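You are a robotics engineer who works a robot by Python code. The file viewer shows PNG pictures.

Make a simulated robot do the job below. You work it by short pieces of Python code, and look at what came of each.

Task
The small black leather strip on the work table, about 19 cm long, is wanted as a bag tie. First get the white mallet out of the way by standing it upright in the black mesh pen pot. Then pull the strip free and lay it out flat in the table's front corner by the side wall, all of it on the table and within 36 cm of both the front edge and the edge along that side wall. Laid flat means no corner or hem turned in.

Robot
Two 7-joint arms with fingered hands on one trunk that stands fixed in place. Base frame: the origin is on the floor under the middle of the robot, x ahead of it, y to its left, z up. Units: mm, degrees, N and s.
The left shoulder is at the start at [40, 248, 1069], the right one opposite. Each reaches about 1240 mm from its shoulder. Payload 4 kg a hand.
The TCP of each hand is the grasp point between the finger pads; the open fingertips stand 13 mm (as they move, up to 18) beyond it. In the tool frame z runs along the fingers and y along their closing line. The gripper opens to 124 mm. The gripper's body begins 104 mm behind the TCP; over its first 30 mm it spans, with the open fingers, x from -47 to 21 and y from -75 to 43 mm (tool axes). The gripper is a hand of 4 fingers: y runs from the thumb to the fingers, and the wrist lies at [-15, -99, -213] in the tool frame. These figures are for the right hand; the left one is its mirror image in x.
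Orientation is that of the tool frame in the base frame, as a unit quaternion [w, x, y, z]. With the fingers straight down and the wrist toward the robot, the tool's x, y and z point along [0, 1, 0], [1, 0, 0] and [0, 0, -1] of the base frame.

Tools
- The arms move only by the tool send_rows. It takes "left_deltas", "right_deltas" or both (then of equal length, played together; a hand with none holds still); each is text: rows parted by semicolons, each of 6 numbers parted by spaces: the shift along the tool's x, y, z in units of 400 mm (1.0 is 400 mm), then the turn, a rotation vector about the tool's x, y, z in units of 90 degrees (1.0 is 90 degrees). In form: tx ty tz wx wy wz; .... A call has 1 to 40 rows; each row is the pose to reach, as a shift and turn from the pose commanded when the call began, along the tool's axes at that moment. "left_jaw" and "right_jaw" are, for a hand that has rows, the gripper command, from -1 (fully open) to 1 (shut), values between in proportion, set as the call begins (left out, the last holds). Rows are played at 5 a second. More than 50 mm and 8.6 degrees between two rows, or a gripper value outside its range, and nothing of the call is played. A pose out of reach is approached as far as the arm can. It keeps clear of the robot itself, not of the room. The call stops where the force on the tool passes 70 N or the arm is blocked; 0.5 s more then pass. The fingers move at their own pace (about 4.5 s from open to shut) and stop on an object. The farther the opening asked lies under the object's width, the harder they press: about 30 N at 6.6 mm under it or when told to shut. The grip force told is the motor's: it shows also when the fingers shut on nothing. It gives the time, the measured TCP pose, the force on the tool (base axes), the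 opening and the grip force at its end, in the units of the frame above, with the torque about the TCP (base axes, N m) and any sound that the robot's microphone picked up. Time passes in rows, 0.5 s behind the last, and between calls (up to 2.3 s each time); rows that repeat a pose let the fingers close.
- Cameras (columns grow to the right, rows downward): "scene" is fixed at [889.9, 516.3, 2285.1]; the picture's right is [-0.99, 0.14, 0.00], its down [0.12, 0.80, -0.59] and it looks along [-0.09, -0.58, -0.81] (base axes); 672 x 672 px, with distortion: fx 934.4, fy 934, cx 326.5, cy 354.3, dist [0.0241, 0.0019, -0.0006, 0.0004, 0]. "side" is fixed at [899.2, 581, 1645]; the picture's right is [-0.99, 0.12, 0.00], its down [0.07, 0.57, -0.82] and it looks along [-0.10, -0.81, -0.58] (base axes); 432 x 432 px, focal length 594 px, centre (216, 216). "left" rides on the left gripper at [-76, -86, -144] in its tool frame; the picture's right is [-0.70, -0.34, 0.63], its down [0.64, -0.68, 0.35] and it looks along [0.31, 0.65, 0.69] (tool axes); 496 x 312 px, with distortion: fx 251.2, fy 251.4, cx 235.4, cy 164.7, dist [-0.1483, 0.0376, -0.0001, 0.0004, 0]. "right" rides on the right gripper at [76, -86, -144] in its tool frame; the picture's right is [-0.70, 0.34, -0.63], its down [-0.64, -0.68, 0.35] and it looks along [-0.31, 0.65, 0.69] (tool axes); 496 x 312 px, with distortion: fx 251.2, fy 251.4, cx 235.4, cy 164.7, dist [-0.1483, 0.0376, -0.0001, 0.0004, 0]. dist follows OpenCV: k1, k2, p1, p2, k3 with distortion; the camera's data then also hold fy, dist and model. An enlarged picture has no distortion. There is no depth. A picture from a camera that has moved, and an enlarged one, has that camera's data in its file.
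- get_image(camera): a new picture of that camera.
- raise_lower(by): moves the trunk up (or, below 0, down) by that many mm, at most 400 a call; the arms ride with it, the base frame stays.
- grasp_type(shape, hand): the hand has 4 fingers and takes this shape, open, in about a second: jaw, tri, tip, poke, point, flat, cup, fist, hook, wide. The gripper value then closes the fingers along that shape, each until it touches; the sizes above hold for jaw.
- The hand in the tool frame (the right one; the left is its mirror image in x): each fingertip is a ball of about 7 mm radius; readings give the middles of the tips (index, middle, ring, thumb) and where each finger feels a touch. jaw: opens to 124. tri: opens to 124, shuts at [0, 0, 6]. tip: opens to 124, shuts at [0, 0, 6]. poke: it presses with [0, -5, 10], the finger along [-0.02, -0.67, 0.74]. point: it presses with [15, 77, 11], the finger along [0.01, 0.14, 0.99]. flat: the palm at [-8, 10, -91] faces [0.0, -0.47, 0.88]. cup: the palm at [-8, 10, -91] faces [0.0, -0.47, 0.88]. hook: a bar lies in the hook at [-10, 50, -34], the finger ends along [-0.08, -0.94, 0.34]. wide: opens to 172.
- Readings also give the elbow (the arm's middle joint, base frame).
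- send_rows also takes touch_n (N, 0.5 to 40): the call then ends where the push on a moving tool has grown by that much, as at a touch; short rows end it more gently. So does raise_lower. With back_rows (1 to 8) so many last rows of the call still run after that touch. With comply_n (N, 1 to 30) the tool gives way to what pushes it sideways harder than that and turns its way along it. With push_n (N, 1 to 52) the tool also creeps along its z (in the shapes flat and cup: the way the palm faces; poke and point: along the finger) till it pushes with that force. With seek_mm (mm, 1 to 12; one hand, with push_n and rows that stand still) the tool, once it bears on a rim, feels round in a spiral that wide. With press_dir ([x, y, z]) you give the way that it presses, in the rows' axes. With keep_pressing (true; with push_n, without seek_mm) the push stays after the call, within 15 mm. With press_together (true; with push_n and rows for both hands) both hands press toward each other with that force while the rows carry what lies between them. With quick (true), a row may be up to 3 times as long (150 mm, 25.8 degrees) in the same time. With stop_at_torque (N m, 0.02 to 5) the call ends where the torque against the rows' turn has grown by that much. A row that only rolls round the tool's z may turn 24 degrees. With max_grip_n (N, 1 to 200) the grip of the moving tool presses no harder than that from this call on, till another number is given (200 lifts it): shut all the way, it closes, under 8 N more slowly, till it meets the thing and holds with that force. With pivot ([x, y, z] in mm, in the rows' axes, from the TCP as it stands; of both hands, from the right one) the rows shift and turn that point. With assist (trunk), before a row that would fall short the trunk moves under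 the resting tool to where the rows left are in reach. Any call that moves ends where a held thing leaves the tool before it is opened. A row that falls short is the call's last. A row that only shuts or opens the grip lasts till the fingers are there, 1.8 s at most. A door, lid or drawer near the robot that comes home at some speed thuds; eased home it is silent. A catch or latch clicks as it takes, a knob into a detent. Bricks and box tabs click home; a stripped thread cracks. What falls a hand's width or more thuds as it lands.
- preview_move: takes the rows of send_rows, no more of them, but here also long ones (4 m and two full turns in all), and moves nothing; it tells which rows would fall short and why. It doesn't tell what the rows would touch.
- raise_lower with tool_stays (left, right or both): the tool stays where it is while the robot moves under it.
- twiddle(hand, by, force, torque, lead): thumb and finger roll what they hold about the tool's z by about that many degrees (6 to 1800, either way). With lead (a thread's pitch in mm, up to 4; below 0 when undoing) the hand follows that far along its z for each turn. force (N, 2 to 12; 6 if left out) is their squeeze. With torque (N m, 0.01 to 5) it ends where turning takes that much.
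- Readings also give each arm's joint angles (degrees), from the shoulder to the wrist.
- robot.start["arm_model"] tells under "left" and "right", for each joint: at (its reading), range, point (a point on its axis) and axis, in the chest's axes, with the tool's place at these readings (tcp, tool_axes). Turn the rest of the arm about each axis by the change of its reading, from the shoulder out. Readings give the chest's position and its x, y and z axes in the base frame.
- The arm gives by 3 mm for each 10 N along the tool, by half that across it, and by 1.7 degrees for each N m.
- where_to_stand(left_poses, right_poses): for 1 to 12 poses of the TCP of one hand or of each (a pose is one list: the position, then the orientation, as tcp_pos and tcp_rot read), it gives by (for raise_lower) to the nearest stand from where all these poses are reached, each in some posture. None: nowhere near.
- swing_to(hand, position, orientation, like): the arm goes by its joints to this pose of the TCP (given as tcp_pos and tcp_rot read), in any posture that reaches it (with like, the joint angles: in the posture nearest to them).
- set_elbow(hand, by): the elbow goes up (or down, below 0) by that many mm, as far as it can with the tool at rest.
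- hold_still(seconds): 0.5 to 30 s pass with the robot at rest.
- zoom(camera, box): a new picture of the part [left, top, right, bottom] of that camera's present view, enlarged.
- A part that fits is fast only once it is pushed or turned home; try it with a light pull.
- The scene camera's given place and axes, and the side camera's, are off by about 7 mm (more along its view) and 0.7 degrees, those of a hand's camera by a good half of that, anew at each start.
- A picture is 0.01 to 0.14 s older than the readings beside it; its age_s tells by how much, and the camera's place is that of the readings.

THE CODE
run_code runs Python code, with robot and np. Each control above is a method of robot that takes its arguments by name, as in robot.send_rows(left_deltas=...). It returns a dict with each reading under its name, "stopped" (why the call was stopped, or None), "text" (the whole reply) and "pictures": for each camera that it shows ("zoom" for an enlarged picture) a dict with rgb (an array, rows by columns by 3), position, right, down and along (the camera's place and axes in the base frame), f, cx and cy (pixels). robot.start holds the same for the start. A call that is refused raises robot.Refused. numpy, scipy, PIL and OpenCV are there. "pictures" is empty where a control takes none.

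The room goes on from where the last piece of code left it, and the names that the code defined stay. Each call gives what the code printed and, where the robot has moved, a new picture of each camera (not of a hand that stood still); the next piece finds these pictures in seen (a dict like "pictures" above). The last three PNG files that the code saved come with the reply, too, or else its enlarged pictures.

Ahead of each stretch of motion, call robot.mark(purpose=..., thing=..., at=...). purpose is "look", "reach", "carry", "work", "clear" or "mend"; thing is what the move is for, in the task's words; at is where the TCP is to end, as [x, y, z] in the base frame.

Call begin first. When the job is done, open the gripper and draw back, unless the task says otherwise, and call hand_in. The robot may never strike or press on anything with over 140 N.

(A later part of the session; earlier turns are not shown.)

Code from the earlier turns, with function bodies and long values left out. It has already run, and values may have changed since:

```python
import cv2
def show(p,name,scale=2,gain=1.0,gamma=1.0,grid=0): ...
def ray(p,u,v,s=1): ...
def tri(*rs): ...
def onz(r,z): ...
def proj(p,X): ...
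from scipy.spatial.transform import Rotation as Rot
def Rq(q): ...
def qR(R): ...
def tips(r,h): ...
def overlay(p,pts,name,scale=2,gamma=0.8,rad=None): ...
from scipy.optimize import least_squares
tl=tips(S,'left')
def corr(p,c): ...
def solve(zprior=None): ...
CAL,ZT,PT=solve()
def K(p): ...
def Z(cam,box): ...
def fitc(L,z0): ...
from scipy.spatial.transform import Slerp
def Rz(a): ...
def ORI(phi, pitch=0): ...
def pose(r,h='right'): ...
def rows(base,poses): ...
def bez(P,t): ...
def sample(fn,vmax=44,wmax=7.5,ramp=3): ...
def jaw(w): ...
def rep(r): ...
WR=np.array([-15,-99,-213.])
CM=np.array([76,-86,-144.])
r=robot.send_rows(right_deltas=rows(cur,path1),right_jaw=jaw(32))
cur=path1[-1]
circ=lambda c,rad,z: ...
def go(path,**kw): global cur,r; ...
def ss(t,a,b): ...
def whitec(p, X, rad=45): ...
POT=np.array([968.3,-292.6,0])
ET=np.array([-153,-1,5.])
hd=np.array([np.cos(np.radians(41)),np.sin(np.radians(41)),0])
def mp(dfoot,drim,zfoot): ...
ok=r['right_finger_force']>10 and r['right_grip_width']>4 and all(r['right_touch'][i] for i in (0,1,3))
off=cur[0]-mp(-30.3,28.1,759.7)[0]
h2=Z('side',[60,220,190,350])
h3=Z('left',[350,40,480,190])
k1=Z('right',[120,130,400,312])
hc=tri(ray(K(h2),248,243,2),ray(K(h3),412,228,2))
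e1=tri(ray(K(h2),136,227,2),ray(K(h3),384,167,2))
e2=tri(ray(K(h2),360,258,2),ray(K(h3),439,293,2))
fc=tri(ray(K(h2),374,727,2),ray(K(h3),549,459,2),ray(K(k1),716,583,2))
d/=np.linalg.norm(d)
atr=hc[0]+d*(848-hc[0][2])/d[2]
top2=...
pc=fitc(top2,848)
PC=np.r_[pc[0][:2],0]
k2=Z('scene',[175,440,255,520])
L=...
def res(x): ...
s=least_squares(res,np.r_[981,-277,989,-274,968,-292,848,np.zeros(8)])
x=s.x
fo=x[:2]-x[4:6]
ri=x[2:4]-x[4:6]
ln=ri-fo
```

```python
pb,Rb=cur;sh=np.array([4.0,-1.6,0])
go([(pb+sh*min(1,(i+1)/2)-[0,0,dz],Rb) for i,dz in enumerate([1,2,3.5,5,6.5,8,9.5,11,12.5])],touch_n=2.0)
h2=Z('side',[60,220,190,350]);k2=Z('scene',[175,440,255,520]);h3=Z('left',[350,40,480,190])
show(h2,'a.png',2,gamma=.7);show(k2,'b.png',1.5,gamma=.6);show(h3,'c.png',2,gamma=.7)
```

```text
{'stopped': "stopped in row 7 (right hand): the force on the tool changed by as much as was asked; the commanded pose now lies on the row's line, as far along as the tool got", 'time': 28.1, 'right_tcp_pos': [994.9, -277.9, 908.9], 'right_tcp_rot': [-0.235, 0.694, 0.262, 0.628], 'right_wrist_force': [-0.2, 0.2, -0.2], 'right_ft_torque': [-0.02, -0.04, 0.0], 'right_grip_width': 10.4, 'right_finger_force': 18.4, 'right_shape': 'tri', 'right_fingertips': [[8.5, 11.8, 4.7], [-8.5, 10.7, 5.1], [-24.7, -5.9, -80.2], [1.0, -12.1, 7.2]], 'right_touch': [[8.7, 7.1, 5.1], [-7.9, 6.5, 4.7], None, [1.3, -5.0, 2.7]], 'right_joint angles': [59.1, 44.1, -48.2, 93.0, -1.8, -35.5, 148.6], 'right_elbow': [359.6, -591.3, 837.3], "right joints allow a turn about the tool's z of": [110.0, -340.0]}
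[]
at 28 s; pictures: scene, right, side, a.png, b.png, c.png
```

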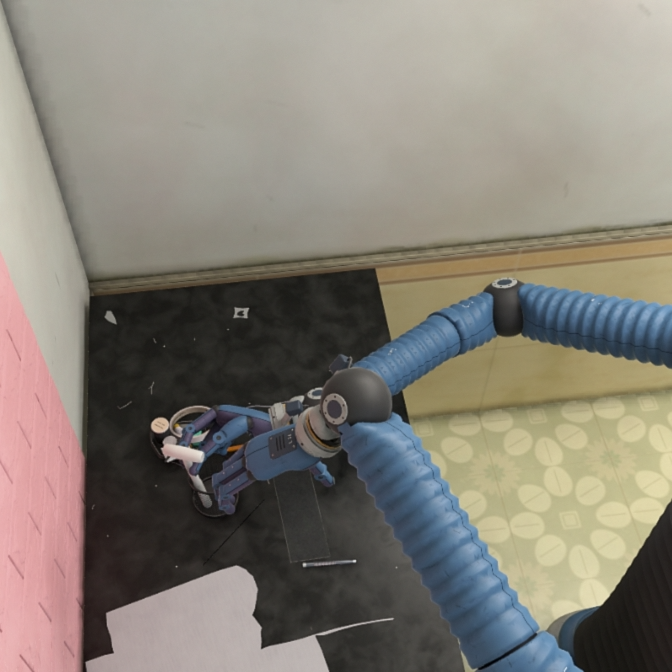

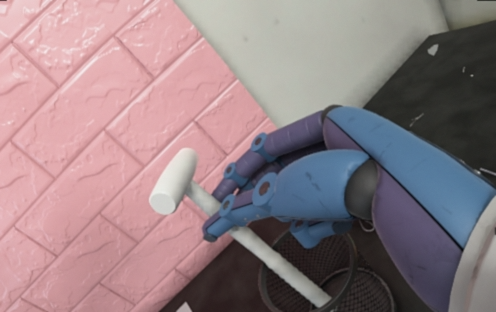

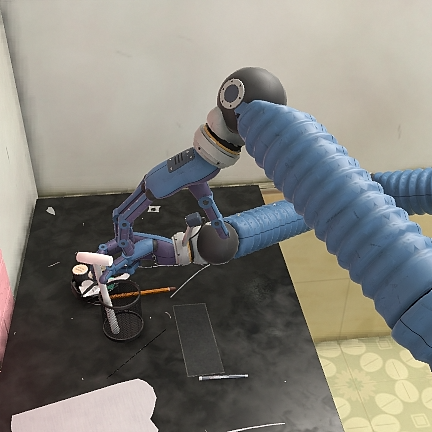

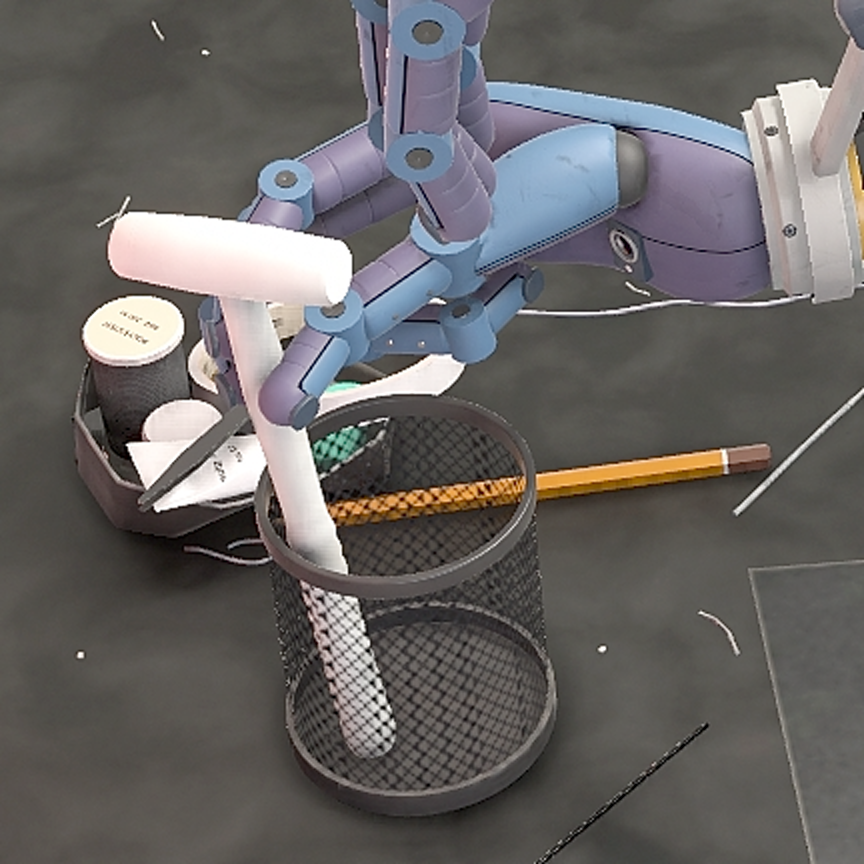

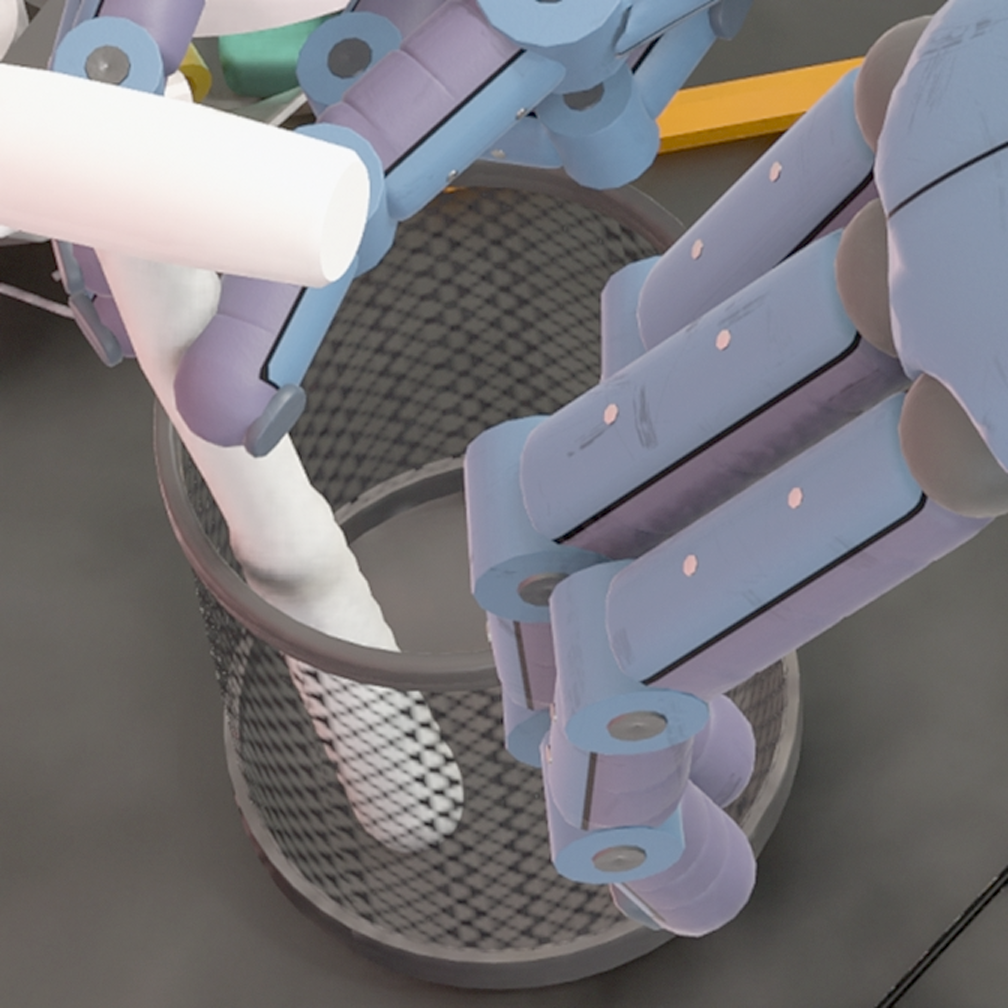

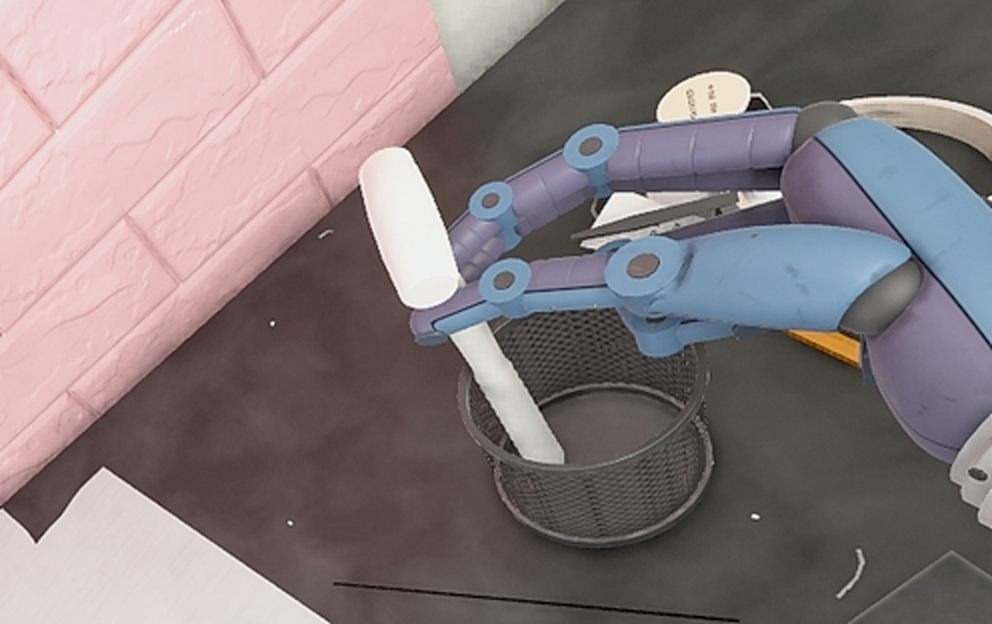

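```python
robot.mark(purpose='clear',thing='white mallet',at=[930,-335,925])
go([cur]*2,right_jaw=jaw(34))
h2=Z('side',[60,220,190,350]);h3=Z('left',[350,40,480,190])
show(h2,'a.png',2,gamma=.7);show(h3,'c.png',2,gamma=.7)
```

```text
{'stopped': None, 'time': 29.6, 'right_tcp_pos': [995.0, -278.5, 908.5], 'right_tcp_rot': [-0.235, 0.694, 0.262, 0.628], 'right_wrist_force': [-1.1, 0.2, -0.5], 'right_mean force': [-0.15, 0.0, 0.37], 'right_ft_torque': [-0.04, 0.01, 0.0], 'right_grip_width': 33.4, 'right_finger_force': 0.1, 'right_shape': 'tri', 'right_fingertips': [[8.7, 23.9, 5.2], [-8.0, 24.6, 4.0], [-23.6, -9.8, -67.0], [0.4, -23.8, 6.3]], 'right_joint angles': [59.1, 44.1, -48.1, 92.9, -1.7, -35.4, 148.6], 'right_elbow': [359.6, -591.3, 837.3], "right joints allow a turn about the tool's z of": [110.0, -340.0]}
[]
at 30 s; pictures: scene, right, side, a.png, c.png
```

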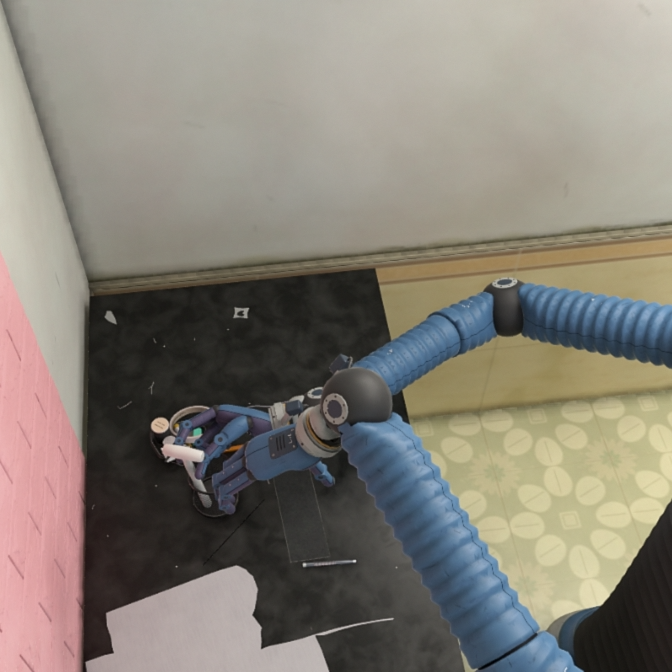

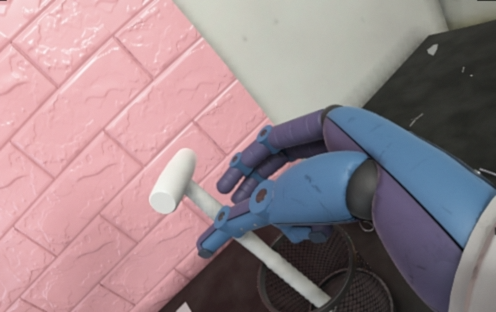

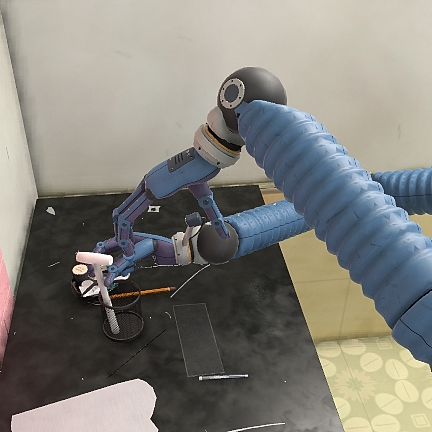

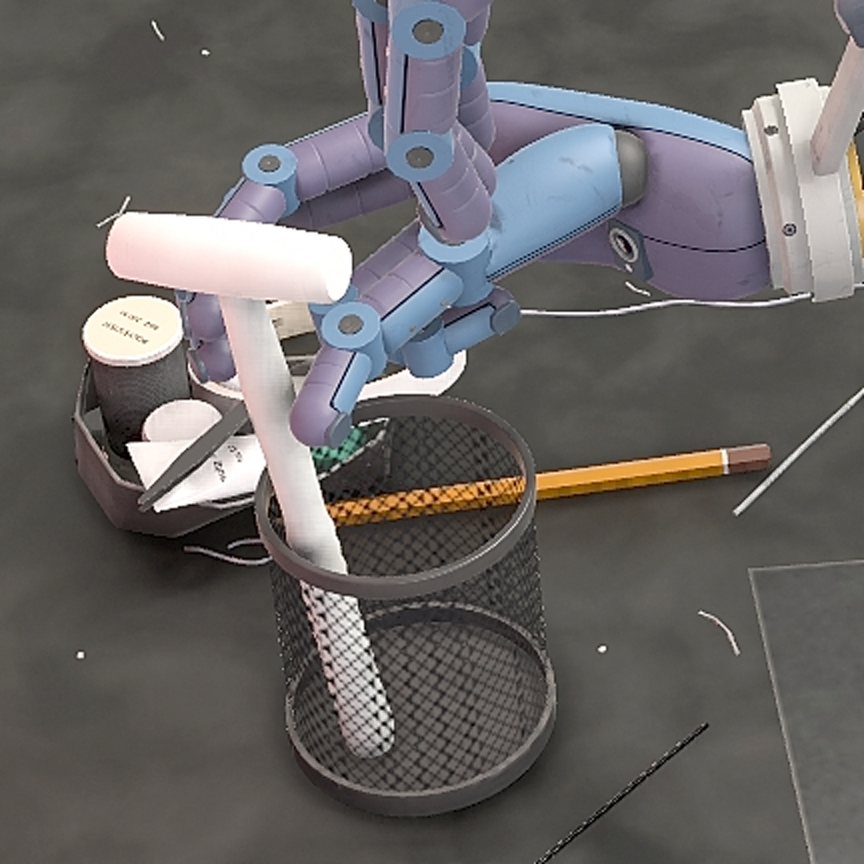

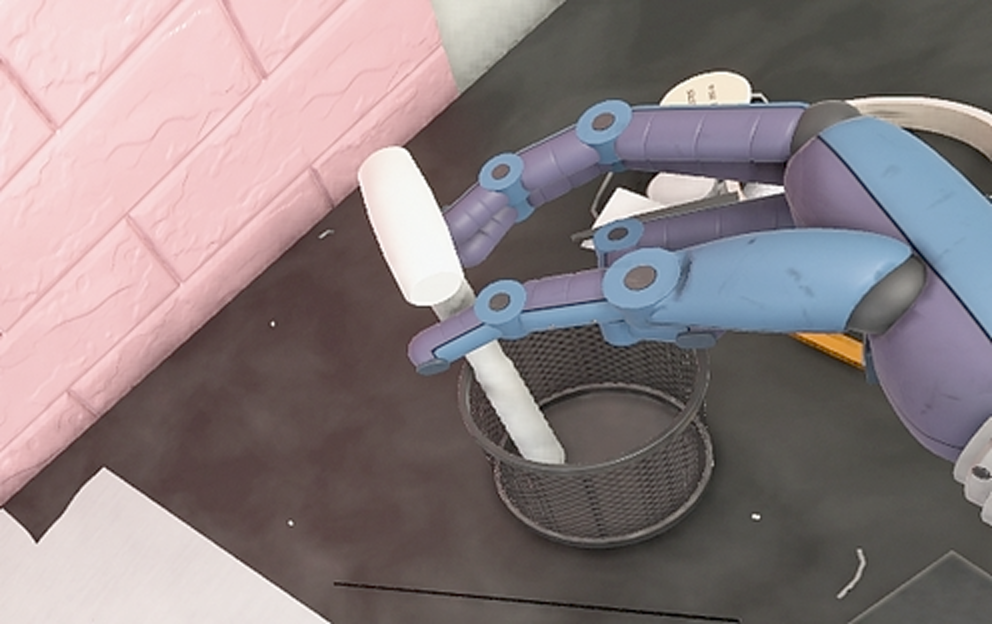

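```python
mid0=(PT['A']+PT['B'])/2;mid1=(PT['C']+PT['D'])/2;u=(mid0-mid1);u[2]=0;u/=np.linalg.norm(u);TH0=np.degrees(np.arctan2(u[1],u[0]))
P0=mid0-u*27;print(P0,TH0)
RX=Rot.from_euler('x',1.7,degrees=True).as_matrix()
pa,Ra=cur;pe_=np.r_[P0[:2],776];Re=ORI(TH0+180)@RX
back=-np.array([np.cos(np.radians(41)),np.sin(np.radians(41)),0])
sl=Slerp([0,1],Rot.from_matrix([Ra,Re]))
path3=sample(lambda t:(bez([pa,pa+back*90,np.array([835,-345,915]),pe_+[0,0,70],pe_],t),sl(ss(t,.12,.92)).as_matrix()),vmax=30,wmax=7.5,ramp=3)
HP=np.array([[9,24,5],[-9,24,5],[0,-24,6],[-9,55,-45],[14,55,-45],[-26,20,-35],[-40,30,-95],[-40,-30,-140],[-50,-60,-170]],float)
def cyl(P,c,rad,zt):
    dr=np.linalg.norm(P[:,:2]-c,axis=1)-rad;dz=P[:,2]-zt;return np.where((dr>0)&(dz>0),np.hypot(dr,dz),np.maximum(dr,dz)).min()
for p,R in path3:
    P=p+HP@R.T;print(p,'pot %.0f tray %.0f head %.0f'%(cyl(P,POT[:2],42,850),cyl(P,[1005,-425],80,815),np.linalg.norm(P-[1005,-273,953],axis=1).min()),'left',np.linalg.norm(tl-(p+R@WR),axis=1).min().round(),np.linalg.norm(tl-(p+R@CM),axis=1).min().round(),(p+R@WR))
# trailer path
ctrl=[P0[:2],P0[:2]+[-75,-68],[700,-410],[700,-470],[700,-560],[700,-715]]
ts=np.linspace(0,1,600);C=np.array([bez(ctrl,t) for t in ts]);th=[np.radians(TH0)]
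for a,b in zip(C,C[1:]):
    t=th[-1];th.append(t+((b-a)@[-np.sin(t),np.cos(t)])/110)
th=np.array(th)
loc=np.array([(PT[k]-P0)[:2] for k in 'ABCD'])
def corners(i):
    a=th[i]-th[0];return C[i]+loc@np.array([[np.cos(a),np.sin(a)],[-np.sin(a),np.cos(a)]])
st=np.array([PT['stick0'][:2]+(PT['stick1']-PT['stick0'])[:2]*k for k in np.linspace(0,1,30)])
for i in list(range(0,600,50))+[599]:
    c=corners(i);print(C[i],np.degrees(th[i]).round(),'stick',min(-cv2.pointPolygonTest(c.astype(np.float32),(float(s[0]),float(s[1])),True) for s in st).__round__(),'xmin',c[:,0].min().round(),'ymax',c[:,1].max().round())
print(corners(599))
tst=path3+[(np.r_[C[i],763],ORI(np.degrees(th[i])+180)@RX) for i in list(range(0,600,60))+[599]]
print(len(path3),robot.preview_move(right_deltas=rows(cur,tst))['text'])
w1=Z('right',[400,0,496,80]);w2=Z('side',[0,140,90,230]);w3=Z('scene',[50,230,150,330])
show(w1,'a.png',2);show(w2,'b.png',1.5);show(w3,'c.png',1)
```

```text
[ 827.1  -317.07  751.81] -85.52733931866169
[ 989.67 -282.29  908.91] pot 37 tray 64 head 43 left 320.0 239.0 [ 763.88 -348.43  915.15]
[ 976.4  -292.22  908.97] pot 37 tray 65 head 49 left 329.0 245.0 [ 750.61 -358.36  915.2 ]
[ 953.87 -305.83  908.75] pot 41 tray 71 head 67 left 343.0 256.0 [ 728.23 -372.42  915.61]
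[ 927.89 -317.53  907.15] pot 48 tray 80 head 88 left 358.0 264.0 [ 705.63 -392.47  926.61]
[ 910.04 -323.39  904.58] pot 50 tray 87 head 103 left 365.0 266.0 [ 693.68 -408.03  942.24]
[ 896.89 -326.61  901.51] pot 53 tray 89 head 113 left 369.0 265.0 [ 687.76 -418.63  957.97]
[ 886.08 -328.52  897.94] pot 56 tray 90 head 122 left 369.0 262.0 [ 685.38 -425.49  973.5 ]
[ 876.79 -329.58  893.86] pot 58 tray 91 head 130 left 366.0 257.0 [ 685.59 -428.98  988.51]
[ 868.61 -330.03  889.23] pot 61 tray 91 head 138 left 361.0 251.0 [ 687.82 -429.29 1002.63]
[ 861.3  -329.98  883.98] pot 62 tray 92 head 142 left 353.0 244.0 [ 691.68 -426.55 1015.51]
[ 854.74 -329.51  878.02] pot 62 tray 93 head 139 left 344.0 237.0 [ 696.84 -420.87 1026.74]
[ 848.8  -328.65  871.2 ] pot 62 tray 93 head 137 left 332.0 230.0 [ 703.01 -412.38 1035.91]
[ 843.43 -327.44  863.28] pot 63 tray 94 head 136 left 318.0 224.0 [ 709.92 -401.22 1042.51]
[ 838.58 -325.84  853.84] pot 66 tray 95 head 137 left 302.0 218.0 [ 717.32 -387.55 1045.88]
[ 834.21 -323.8   841.96] pot 60 tray 96 head 141 left 286.0 216.0 [ 724.98 -371.49 1044.92]
[ 830.23 -321.07  824.73] pot 48 tray 90 head 150 left 269.0 218.0 [ 732.61 -353.02 1036.5 ]
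[ 827.61 -318.11  799.37] pot 44 tray 83 head 167 left 264.0 232.0 [ 736.41 -340.31 1015.21]
[ 827.13 -317.17  782.83] pot 44 tray 80 head 178 left 270.0 244.0 [ 735.94 -339.35  998.67]
[ 827.1  -317.07  776.  ] pot 44 tray 79 head 183 left 273.0 249.0 [ 735.91 -339.25  991.84]
[ 827.1  -317.07] -86.0 stick 27 xmin 779.0 ymax -151.0
[ 797.54 -342.89] -100.0 stick 23 xmin 759.0 ymax -171.0
[ 771.93 -365.16] -110.0 stick 27 xmin 731.0 ymax -195.0
[ 750.67 -385.96] -116.0 stick 29 xmin 709.0 ymax -219.0
[ 733.79 -407.  ] -119.0 stick 26 xmin 692.0 ymax -242.0
[ 721.06 -429.69] -119.0 stick 26 xmin 679.0 ymax -265.0
[ 712.04 -455.19] -117.0 stick 22 xmin 670.0 ymax -289.0
[ 706.12 -484.47] -113.0 stick 16 xmin 664.0 ymax -316.0
[ 702.63 -518.38] -108.0 stick 12 xmin 662.0 ymax -348.0
[ 700.87 -557.7 ] -104.0 stick 10 xmin 661.0 ymax -386.0
[ 700.18 -603.22] -99.0 stick 11 xmin 662.0 ymax -431.0
[ 700.01 -655.77] -96.0 stick 32 xmin 663.0 ymax -485.0
[ 700. -715.] -93.0 stick 87 xmin 664.0 ymax -545.0
[[ 733.17 -746.93]
 [ 663.61 -736.98]
 [ 675.18 -544.8 ]
 [ 744.6  -553.17]]
19 every row is in reach
right fingertips at the last pose, as now bent (base frame): [[724.0, -706.0, 755.0], [723.0, -723.0, 756.0], [690.0, -737.0, 828.0], [675.0, -712.0, 755.0]]
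at 30 s; pictures: scene, side, a.png, b.png, c.png
```

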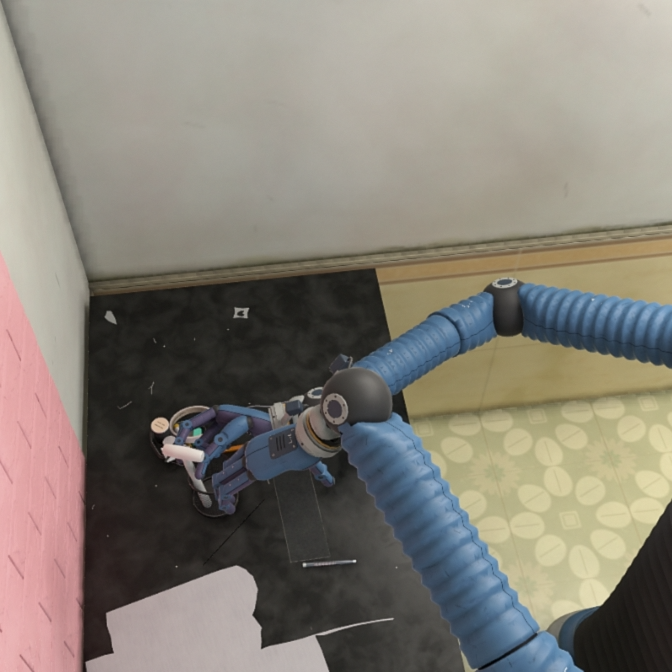

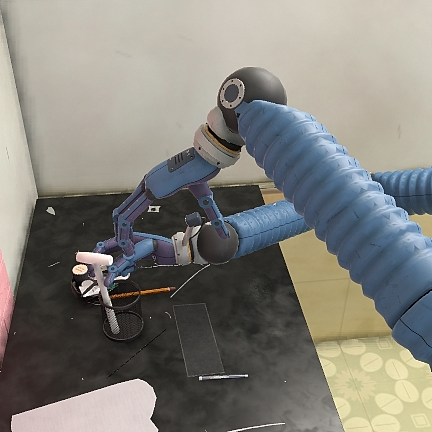

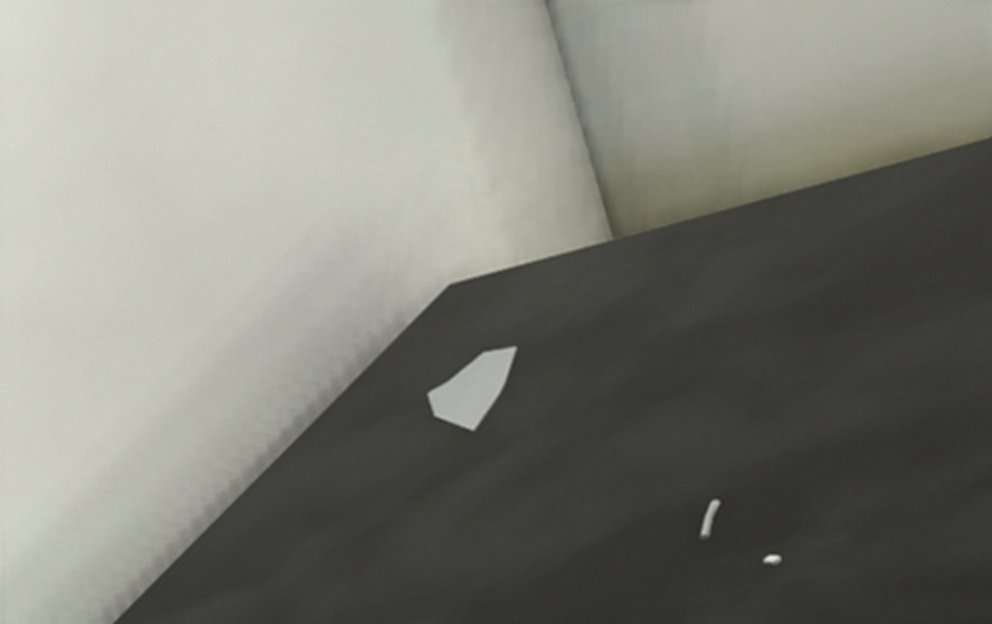

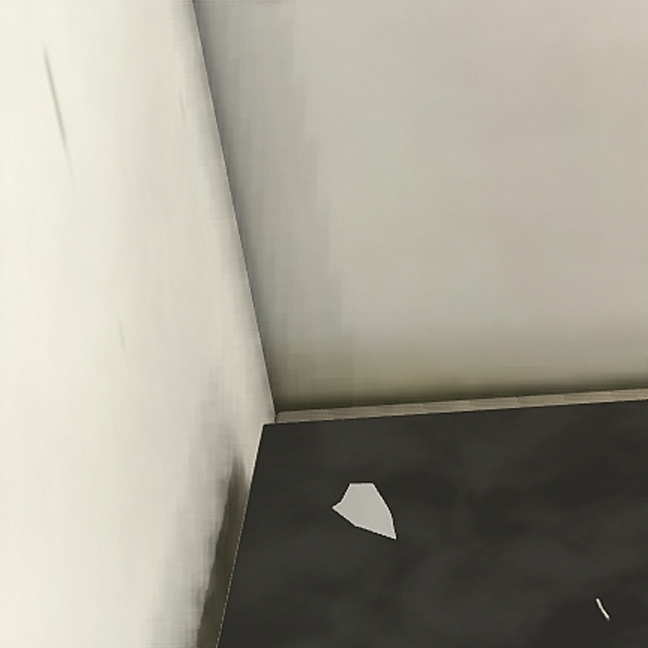

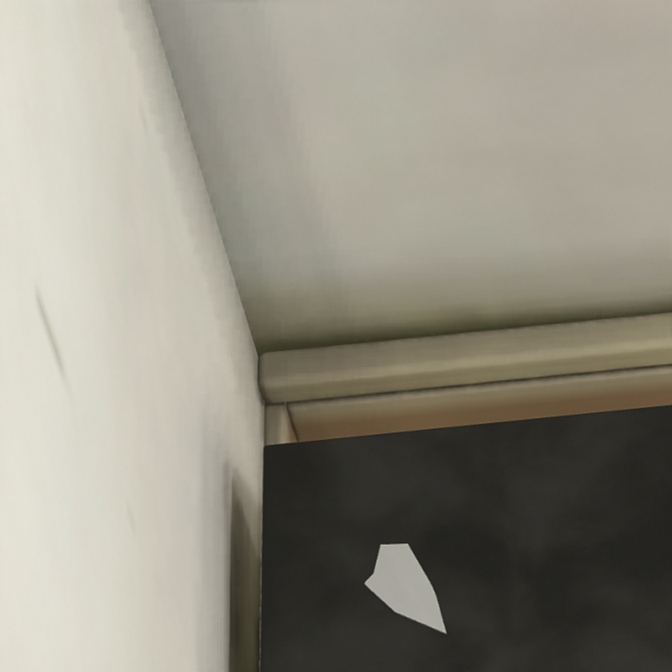

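```python
print('wall corner',tri(ray(K(w2),275,413,1.5),ray(K(w3),259,354)))
robot.mark(purpose='reach',thing='black leather strip',at=[float(P0[0]),float(P0[1]),763])
go(path3)
h1=Z('right',[60,100,380,312]);h2=Z('side',[70,220,270,400])
pts=np.array([PT[k] for k in 'ABCD']+list(tips(r,'right')))
overlay(K(h1),pts,'a.png',2,gamma=.6,rad=7);overlay(K(h2),pts,'b.png',2,gamma=.7,rad=7);print(tips(r,'right'))
```

```text
wall corner (array([1212.5, -879.9,  701.8]), [0.5, 0.5])
{'stopped': None, 'time': 34.0, 'right_tcp_pos': [826.8, -315.2, 775.0], 'right_tcp_rot': [-0.011, 0.679, 0.734, -0.008], 'right_wrist_force': [-0.1, 0.4, 0.5], 'right_ft_torque': [0.02, -0.04, -0.01], 'right_grip_width': 33.4, 'right_finger_force': 0.1, 'right_shape': 'tri', 'right_fingertips': [[8.7, 23.9, 5.2], [-8.0, 24.6, 4.0], [-23.6, -9.8, -67.0], [0.4, -23.8, 6.3]], 'right_joint angles': [93.8, 54.9, -91.6, 100.4, 59.9, -59.5, 49.7], 'right_elbow': [369.1, -651.3, 1041.9], "right joints allow a turn about the tool's z of": [140.0, -200.0]}
[]
[[ 849.8  -304.65  769.21]
 [ 851.83 -321.25  770.3 ]
 [ 820.68 -339.7   842.11]
 [ 802.88 -316.63  769.34]]
at 34 s; pictures: scene, right, side, a.png, b.png
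```

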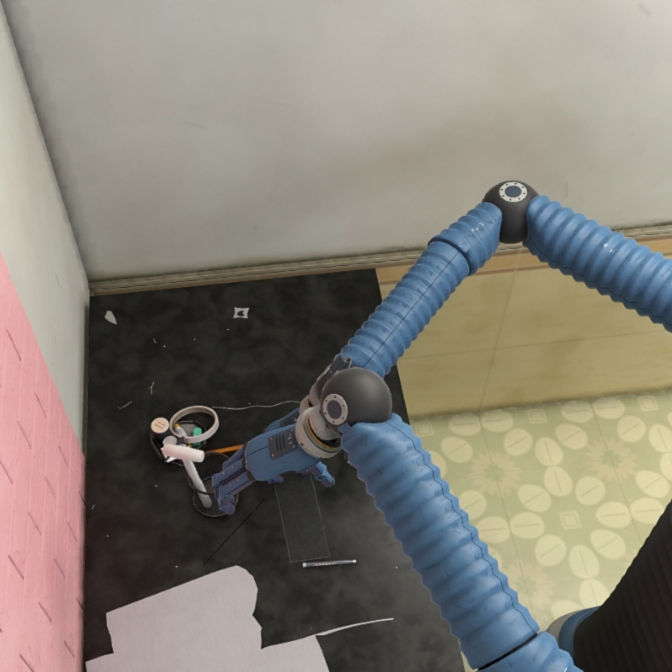

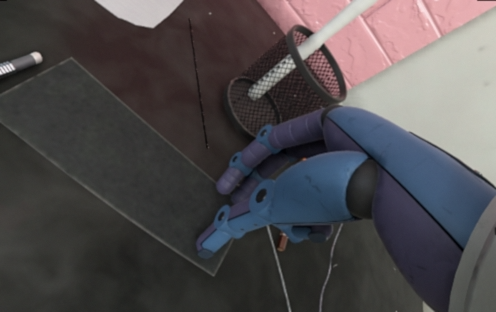

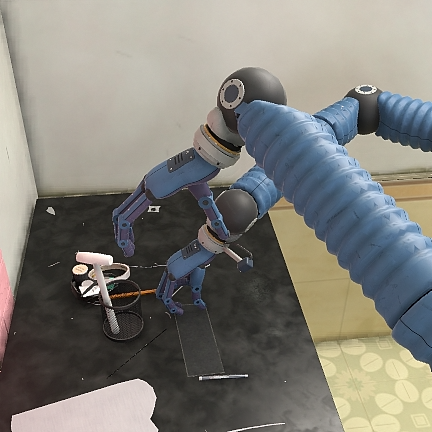

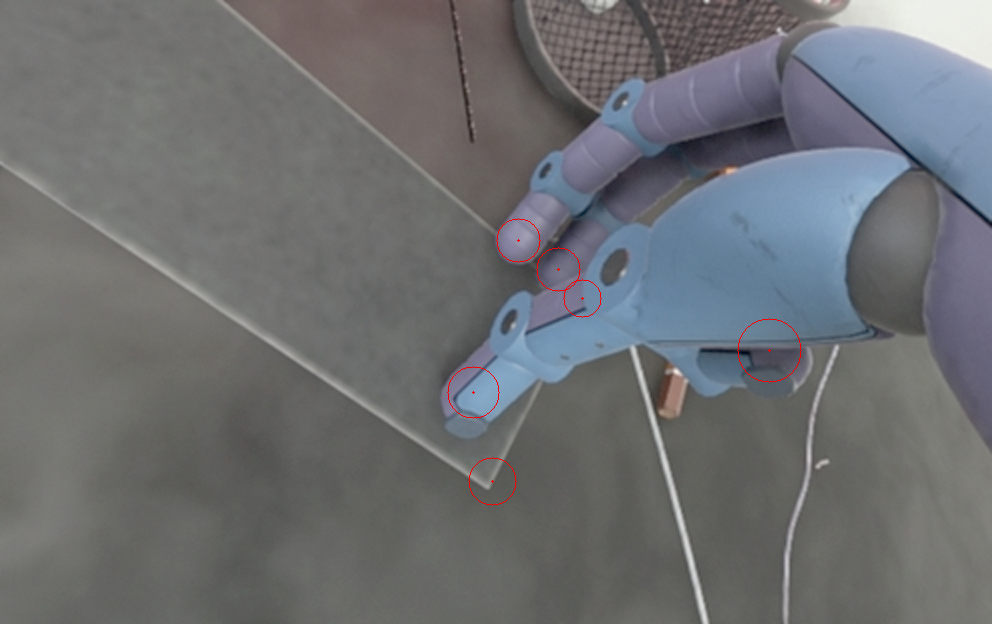

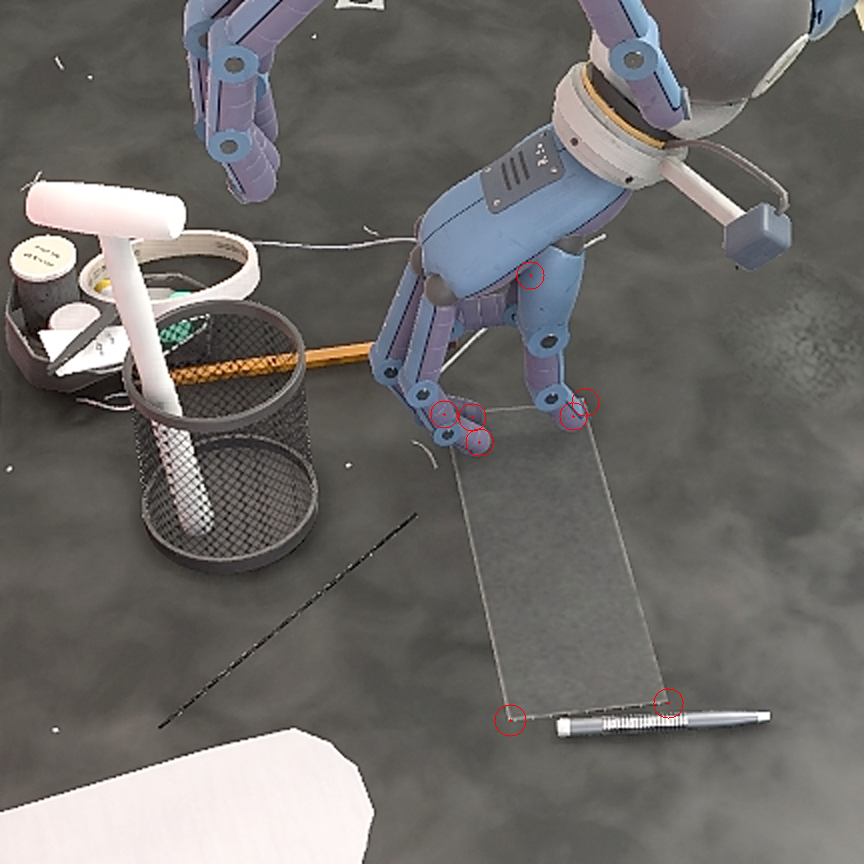

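```python
ctrl=[P0[:2],P0[:2]+[-78,-66],[690,-405],[688,-470],[690,-560],[696,-715]]
C=np.array([bez(ctrl,t) for t in ts]);th=[np.radians(TH0)]
for a,b in zip(C,C[1:]):
    t=th[-1];th.append(t+((b-a)@[-np.sin(t),np.cos(t)])/110)
th=np.array(th);SL=np.r_[0,np.cumsum(np.linalg.norm(np.diff(C,axis=0),axis=1))]
def dp(s,z): return np.array([np.interp(s,SL,C[:,0]),np.interp(s,SL,C[:,1]),z]),ORI(np.degrees(np.interp(s,SL,th))+180)@RX
go([(np.r_[P0[:2],z],Re) for z in (772,769,766.5,764.5,763,761.5,760,758.5)],touch_n=3)
if r['stopped']:
    robot.mark(purpose='work',thing='black leather strip',at=[696,-715,float(cur[0][2])])
    go([dp(s,cur[0][2]) for s in (2,8,17,28,38,45)],push_n=4.5)
    i=np.searchsorted(SL,45);pts=np.c_[corners(i),[752]*4]
    h2=Z('side',[130,240,290,400]);overlay(K(h2),pts,'b.png',2,gamma=.7,rad=3)
```

```text
{'stopped': "stopped in row 7 (right hand): the force on the tool changed by as much as was asked; the commanded pose now lies on the row's line, as far along as the tool got", 'time': 35.9, 'right_tcp_pos': [827.4, -316.8, 764.7], 'right_tcp_rot': [-0.012, 0.679, 0.734, -0.008], 'right_wrist_force': [0.4, -1.0, 0.7], 'right_ft_torque': [-0.01, 0.01, 0.01], 'right_grip_width': 34.9, 'right_finger_force': 0.1, 'right_shape': 'tri', 'right_fingertips': [[8.7, 23.9, 5.2], [-8.0, 24.6, 4.0], [-23.6, -9.8, -67.0], [0.5, -26.1, 6.4]], 'right_joint angles': [92.9, 54.8, -91.6, 100.0, 59.2, -59.0, 49.9], 'right_elbow': [368.5, -653.2, 1034.8], "right joints allow a turn about the tool's z of": [140.0, -200.0]}
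[]
{'stopped': None, 'time': 37.6, 'right_tcp_pos': [790.9, -344.5, 764.2], 'right_tcp_rot': [-0.012, 0.78, 0.625, -0.009], 'right_wrist_force': [0.5, 0.3, 2.9], 'right_ft_torque': [0.01, 0.11, -0.04], 'right_grip_width': 34.0, 'right_finger_force': 0.0, 'right_shape': 'tri', 'right_fingertips': [[8.7, 23.9, 5.2], [-8.0, 24.6, 4.0], [-23.6, -9.8, -67.0], [0.2, -24.9, 7.0]], 'right_joint angles': [91.9, 57.8, -90.7, 105.8, 52.0, -69.4, 68.4], 'right_elbow': [344.1, -666.6, 1033.4], "right joints allow a turn about the tool's z of": [120.0, -220.0]}
[]
at 38 s; pictures: scene, right, side, b.png
```

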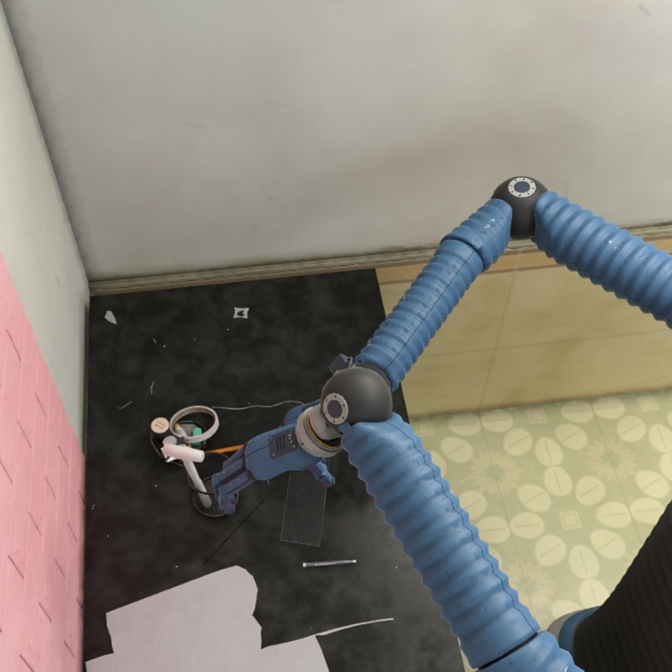

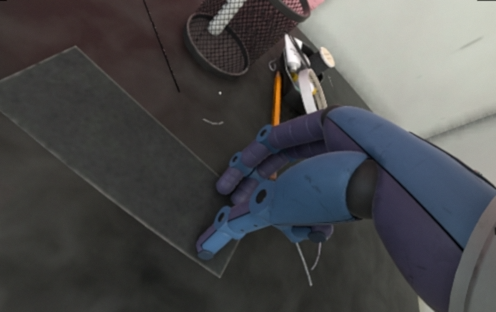

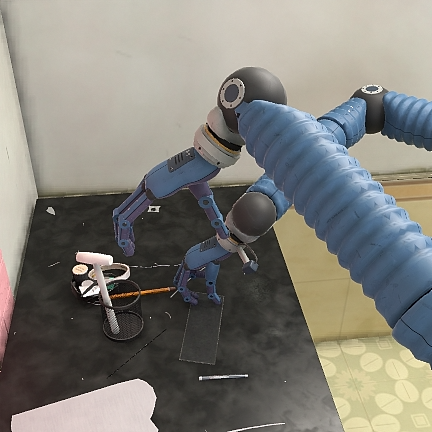

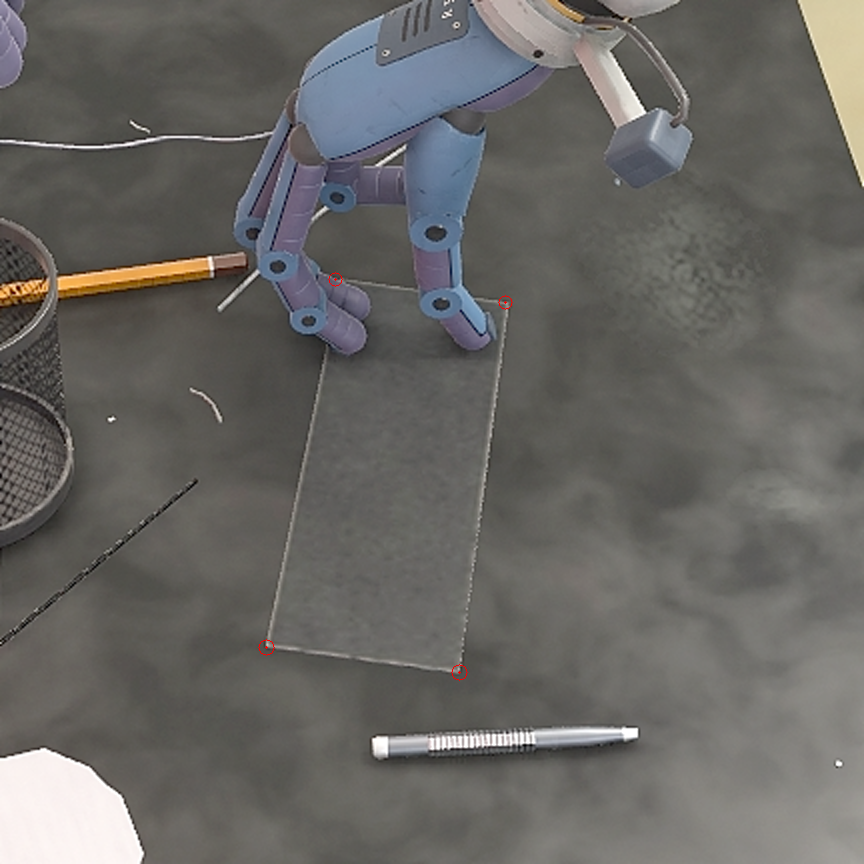

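```python
z=cur[0][2]
path4=sample(lambda t:dp(45+(SL[-1]-45)*t,z),vmax=15,wmax=5,ramp=3)
print(len(path4),min(min(-cv2.pointPolygonTest(corners(i).astype(np.float32),(float(s[0]),float(s[1])),True) for s in st) for i in range(0,600,10)))
pv=robot.preview_move(right_deltas=rows(cur,path4))['text'];print(pv)
if 'every row is in reach' in pv:
    go(path4,push_n=4.5)
    pts=np.c_[corners(599),[752]*4]
    h2=Z('side',[190,160,310,280]);overlay(K(h2),pts,'a.png',2,gamma=.7,rad=3)
    h3=Z('scene',[270,250,420,400]);overlay(K(h3),pts,'b.png',1,gamma=.7,rad=3)
```

```text
30 17.662563291114036
every row is in reach
right fingertips at the last pose, as now bent (base frame): [[718.0, -706.0, 757.0], [718.0, -723.0, 759.0], [685.0, -738.0, 831.0], [669.0, -713.0, 757.0]]
{'stopped': None, 'time': 44.2, 'right_tcp_pos': [694.7, -713.8, 764.6], 'right_tcp_rot': [-0.012, 0.719, 0.694, -0.012], 'right_wrist_force': [0.1, 0.5, 4.4], 'right_ft_torque': [0.0, 0.08, -0.03], 'right_grip_width': 34.3, 'right_finger_force': 0.0, 'right_shape': 'tri', 'right_fingertips': [[8.7, 23.9, 5.2], [-8.0, 24.6, 4.0], [-23.6, -9.8, -67.0], [0.2, -24.9, 7.0]], 'right_joint angles': [83.8, 84.9, -83.1, 94.2, 79.0, -48.1, 15.3], 'right_elbow': [123.9, -762.7, 1052.8], "right joints allow a turn about the tool's z of": [160.0, -170.0]}
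[]
at 44 s; pictures: scene, right, side, a.png, b.png
```

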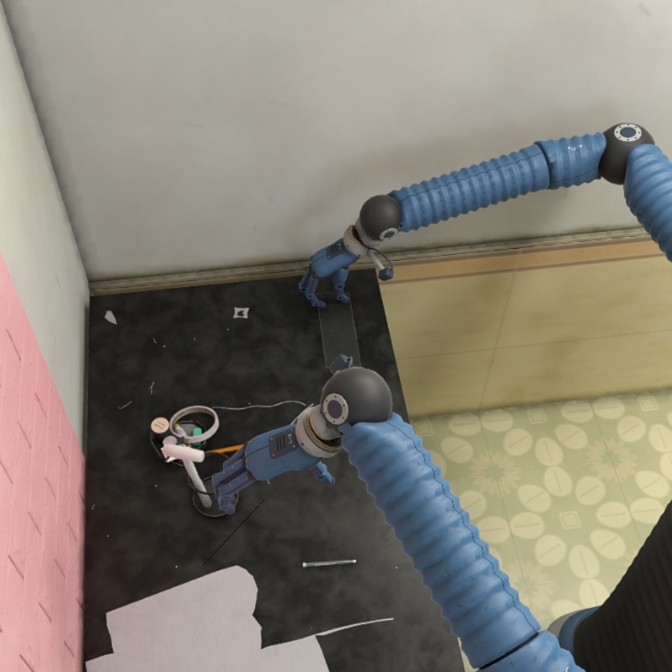

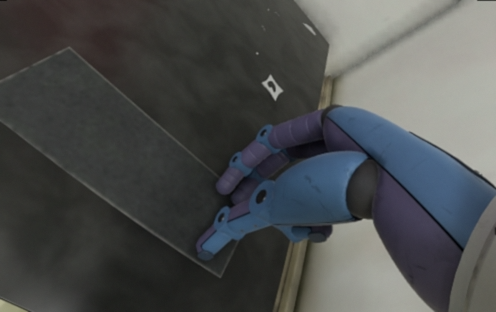

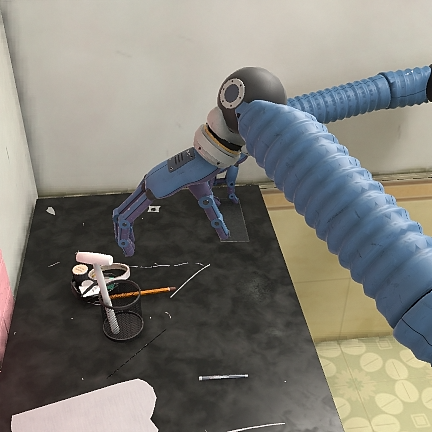

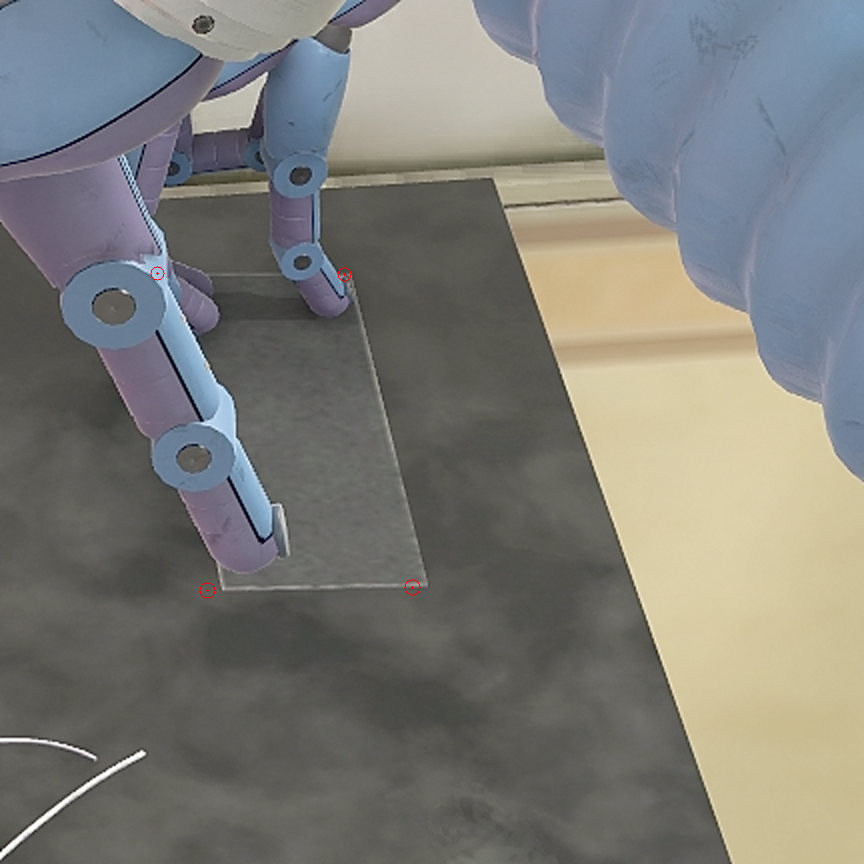

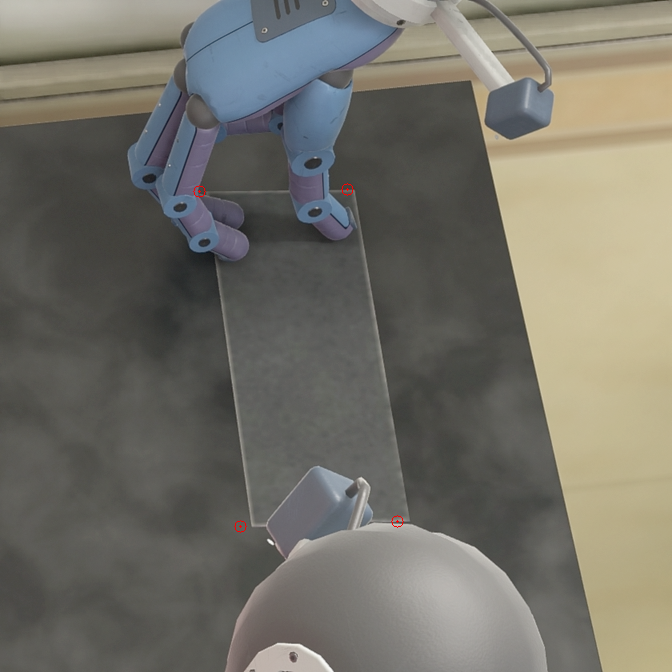

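```python
pa,Ra=cur;pe_=np.array([610,-660,960.])
robot.mark(purpose='clear',thing='black leather strip',at=[610,-660,960])
go(sample(lambda t:(bez([pa,pa+[0,0,120],pe_],t),Ra),vmax=28,ramp=3),right_jaw=-1)
h3=Z('scene',[270,250,420,400]);h2=Z('side',[40,170,300,410]);h4=Z('left',[350,40,480,190])
show(h3,'a.png',1.5,gamma=.65);show(h2,'b.png',2.5,gamma=.7);show(h4,'c.png',2,gamma=.7)
```

```text
{'stopped': None, 'time': 46.7, 'right_tcp_pos': [609.1, -658.4, 956.4], 'right_tcp_rot': [-0.011, 0.719, 0.695, -0.012], 'right_wrist_force': [-0.1, 0.6, -0.2], 'right_ft_torque': [-0.01, 0.0, 0.02], 'right_grip_width': 123.0, 'right_finger_force': 0.1, 'right_shape': 'tri', 'right_fingertips': [[9.2, 68.7, 5.6], [-10.2, 68.9, 5.4], [-23.6, -9.8, -67.0], [-0.1, -69.2, 1.9]], 'right_joint angles': [90.9, 92.7, -70.0, 109.4, 82.3, -68.2, 20.2], 'right_elbow': [50.5, -768.1, 1077.8], "right joints allow a turn about the tool's z of": [80.0, -120.0]}
[]
at 47 s; pictures: scene, right, side, a.png, b.png, c.png
```

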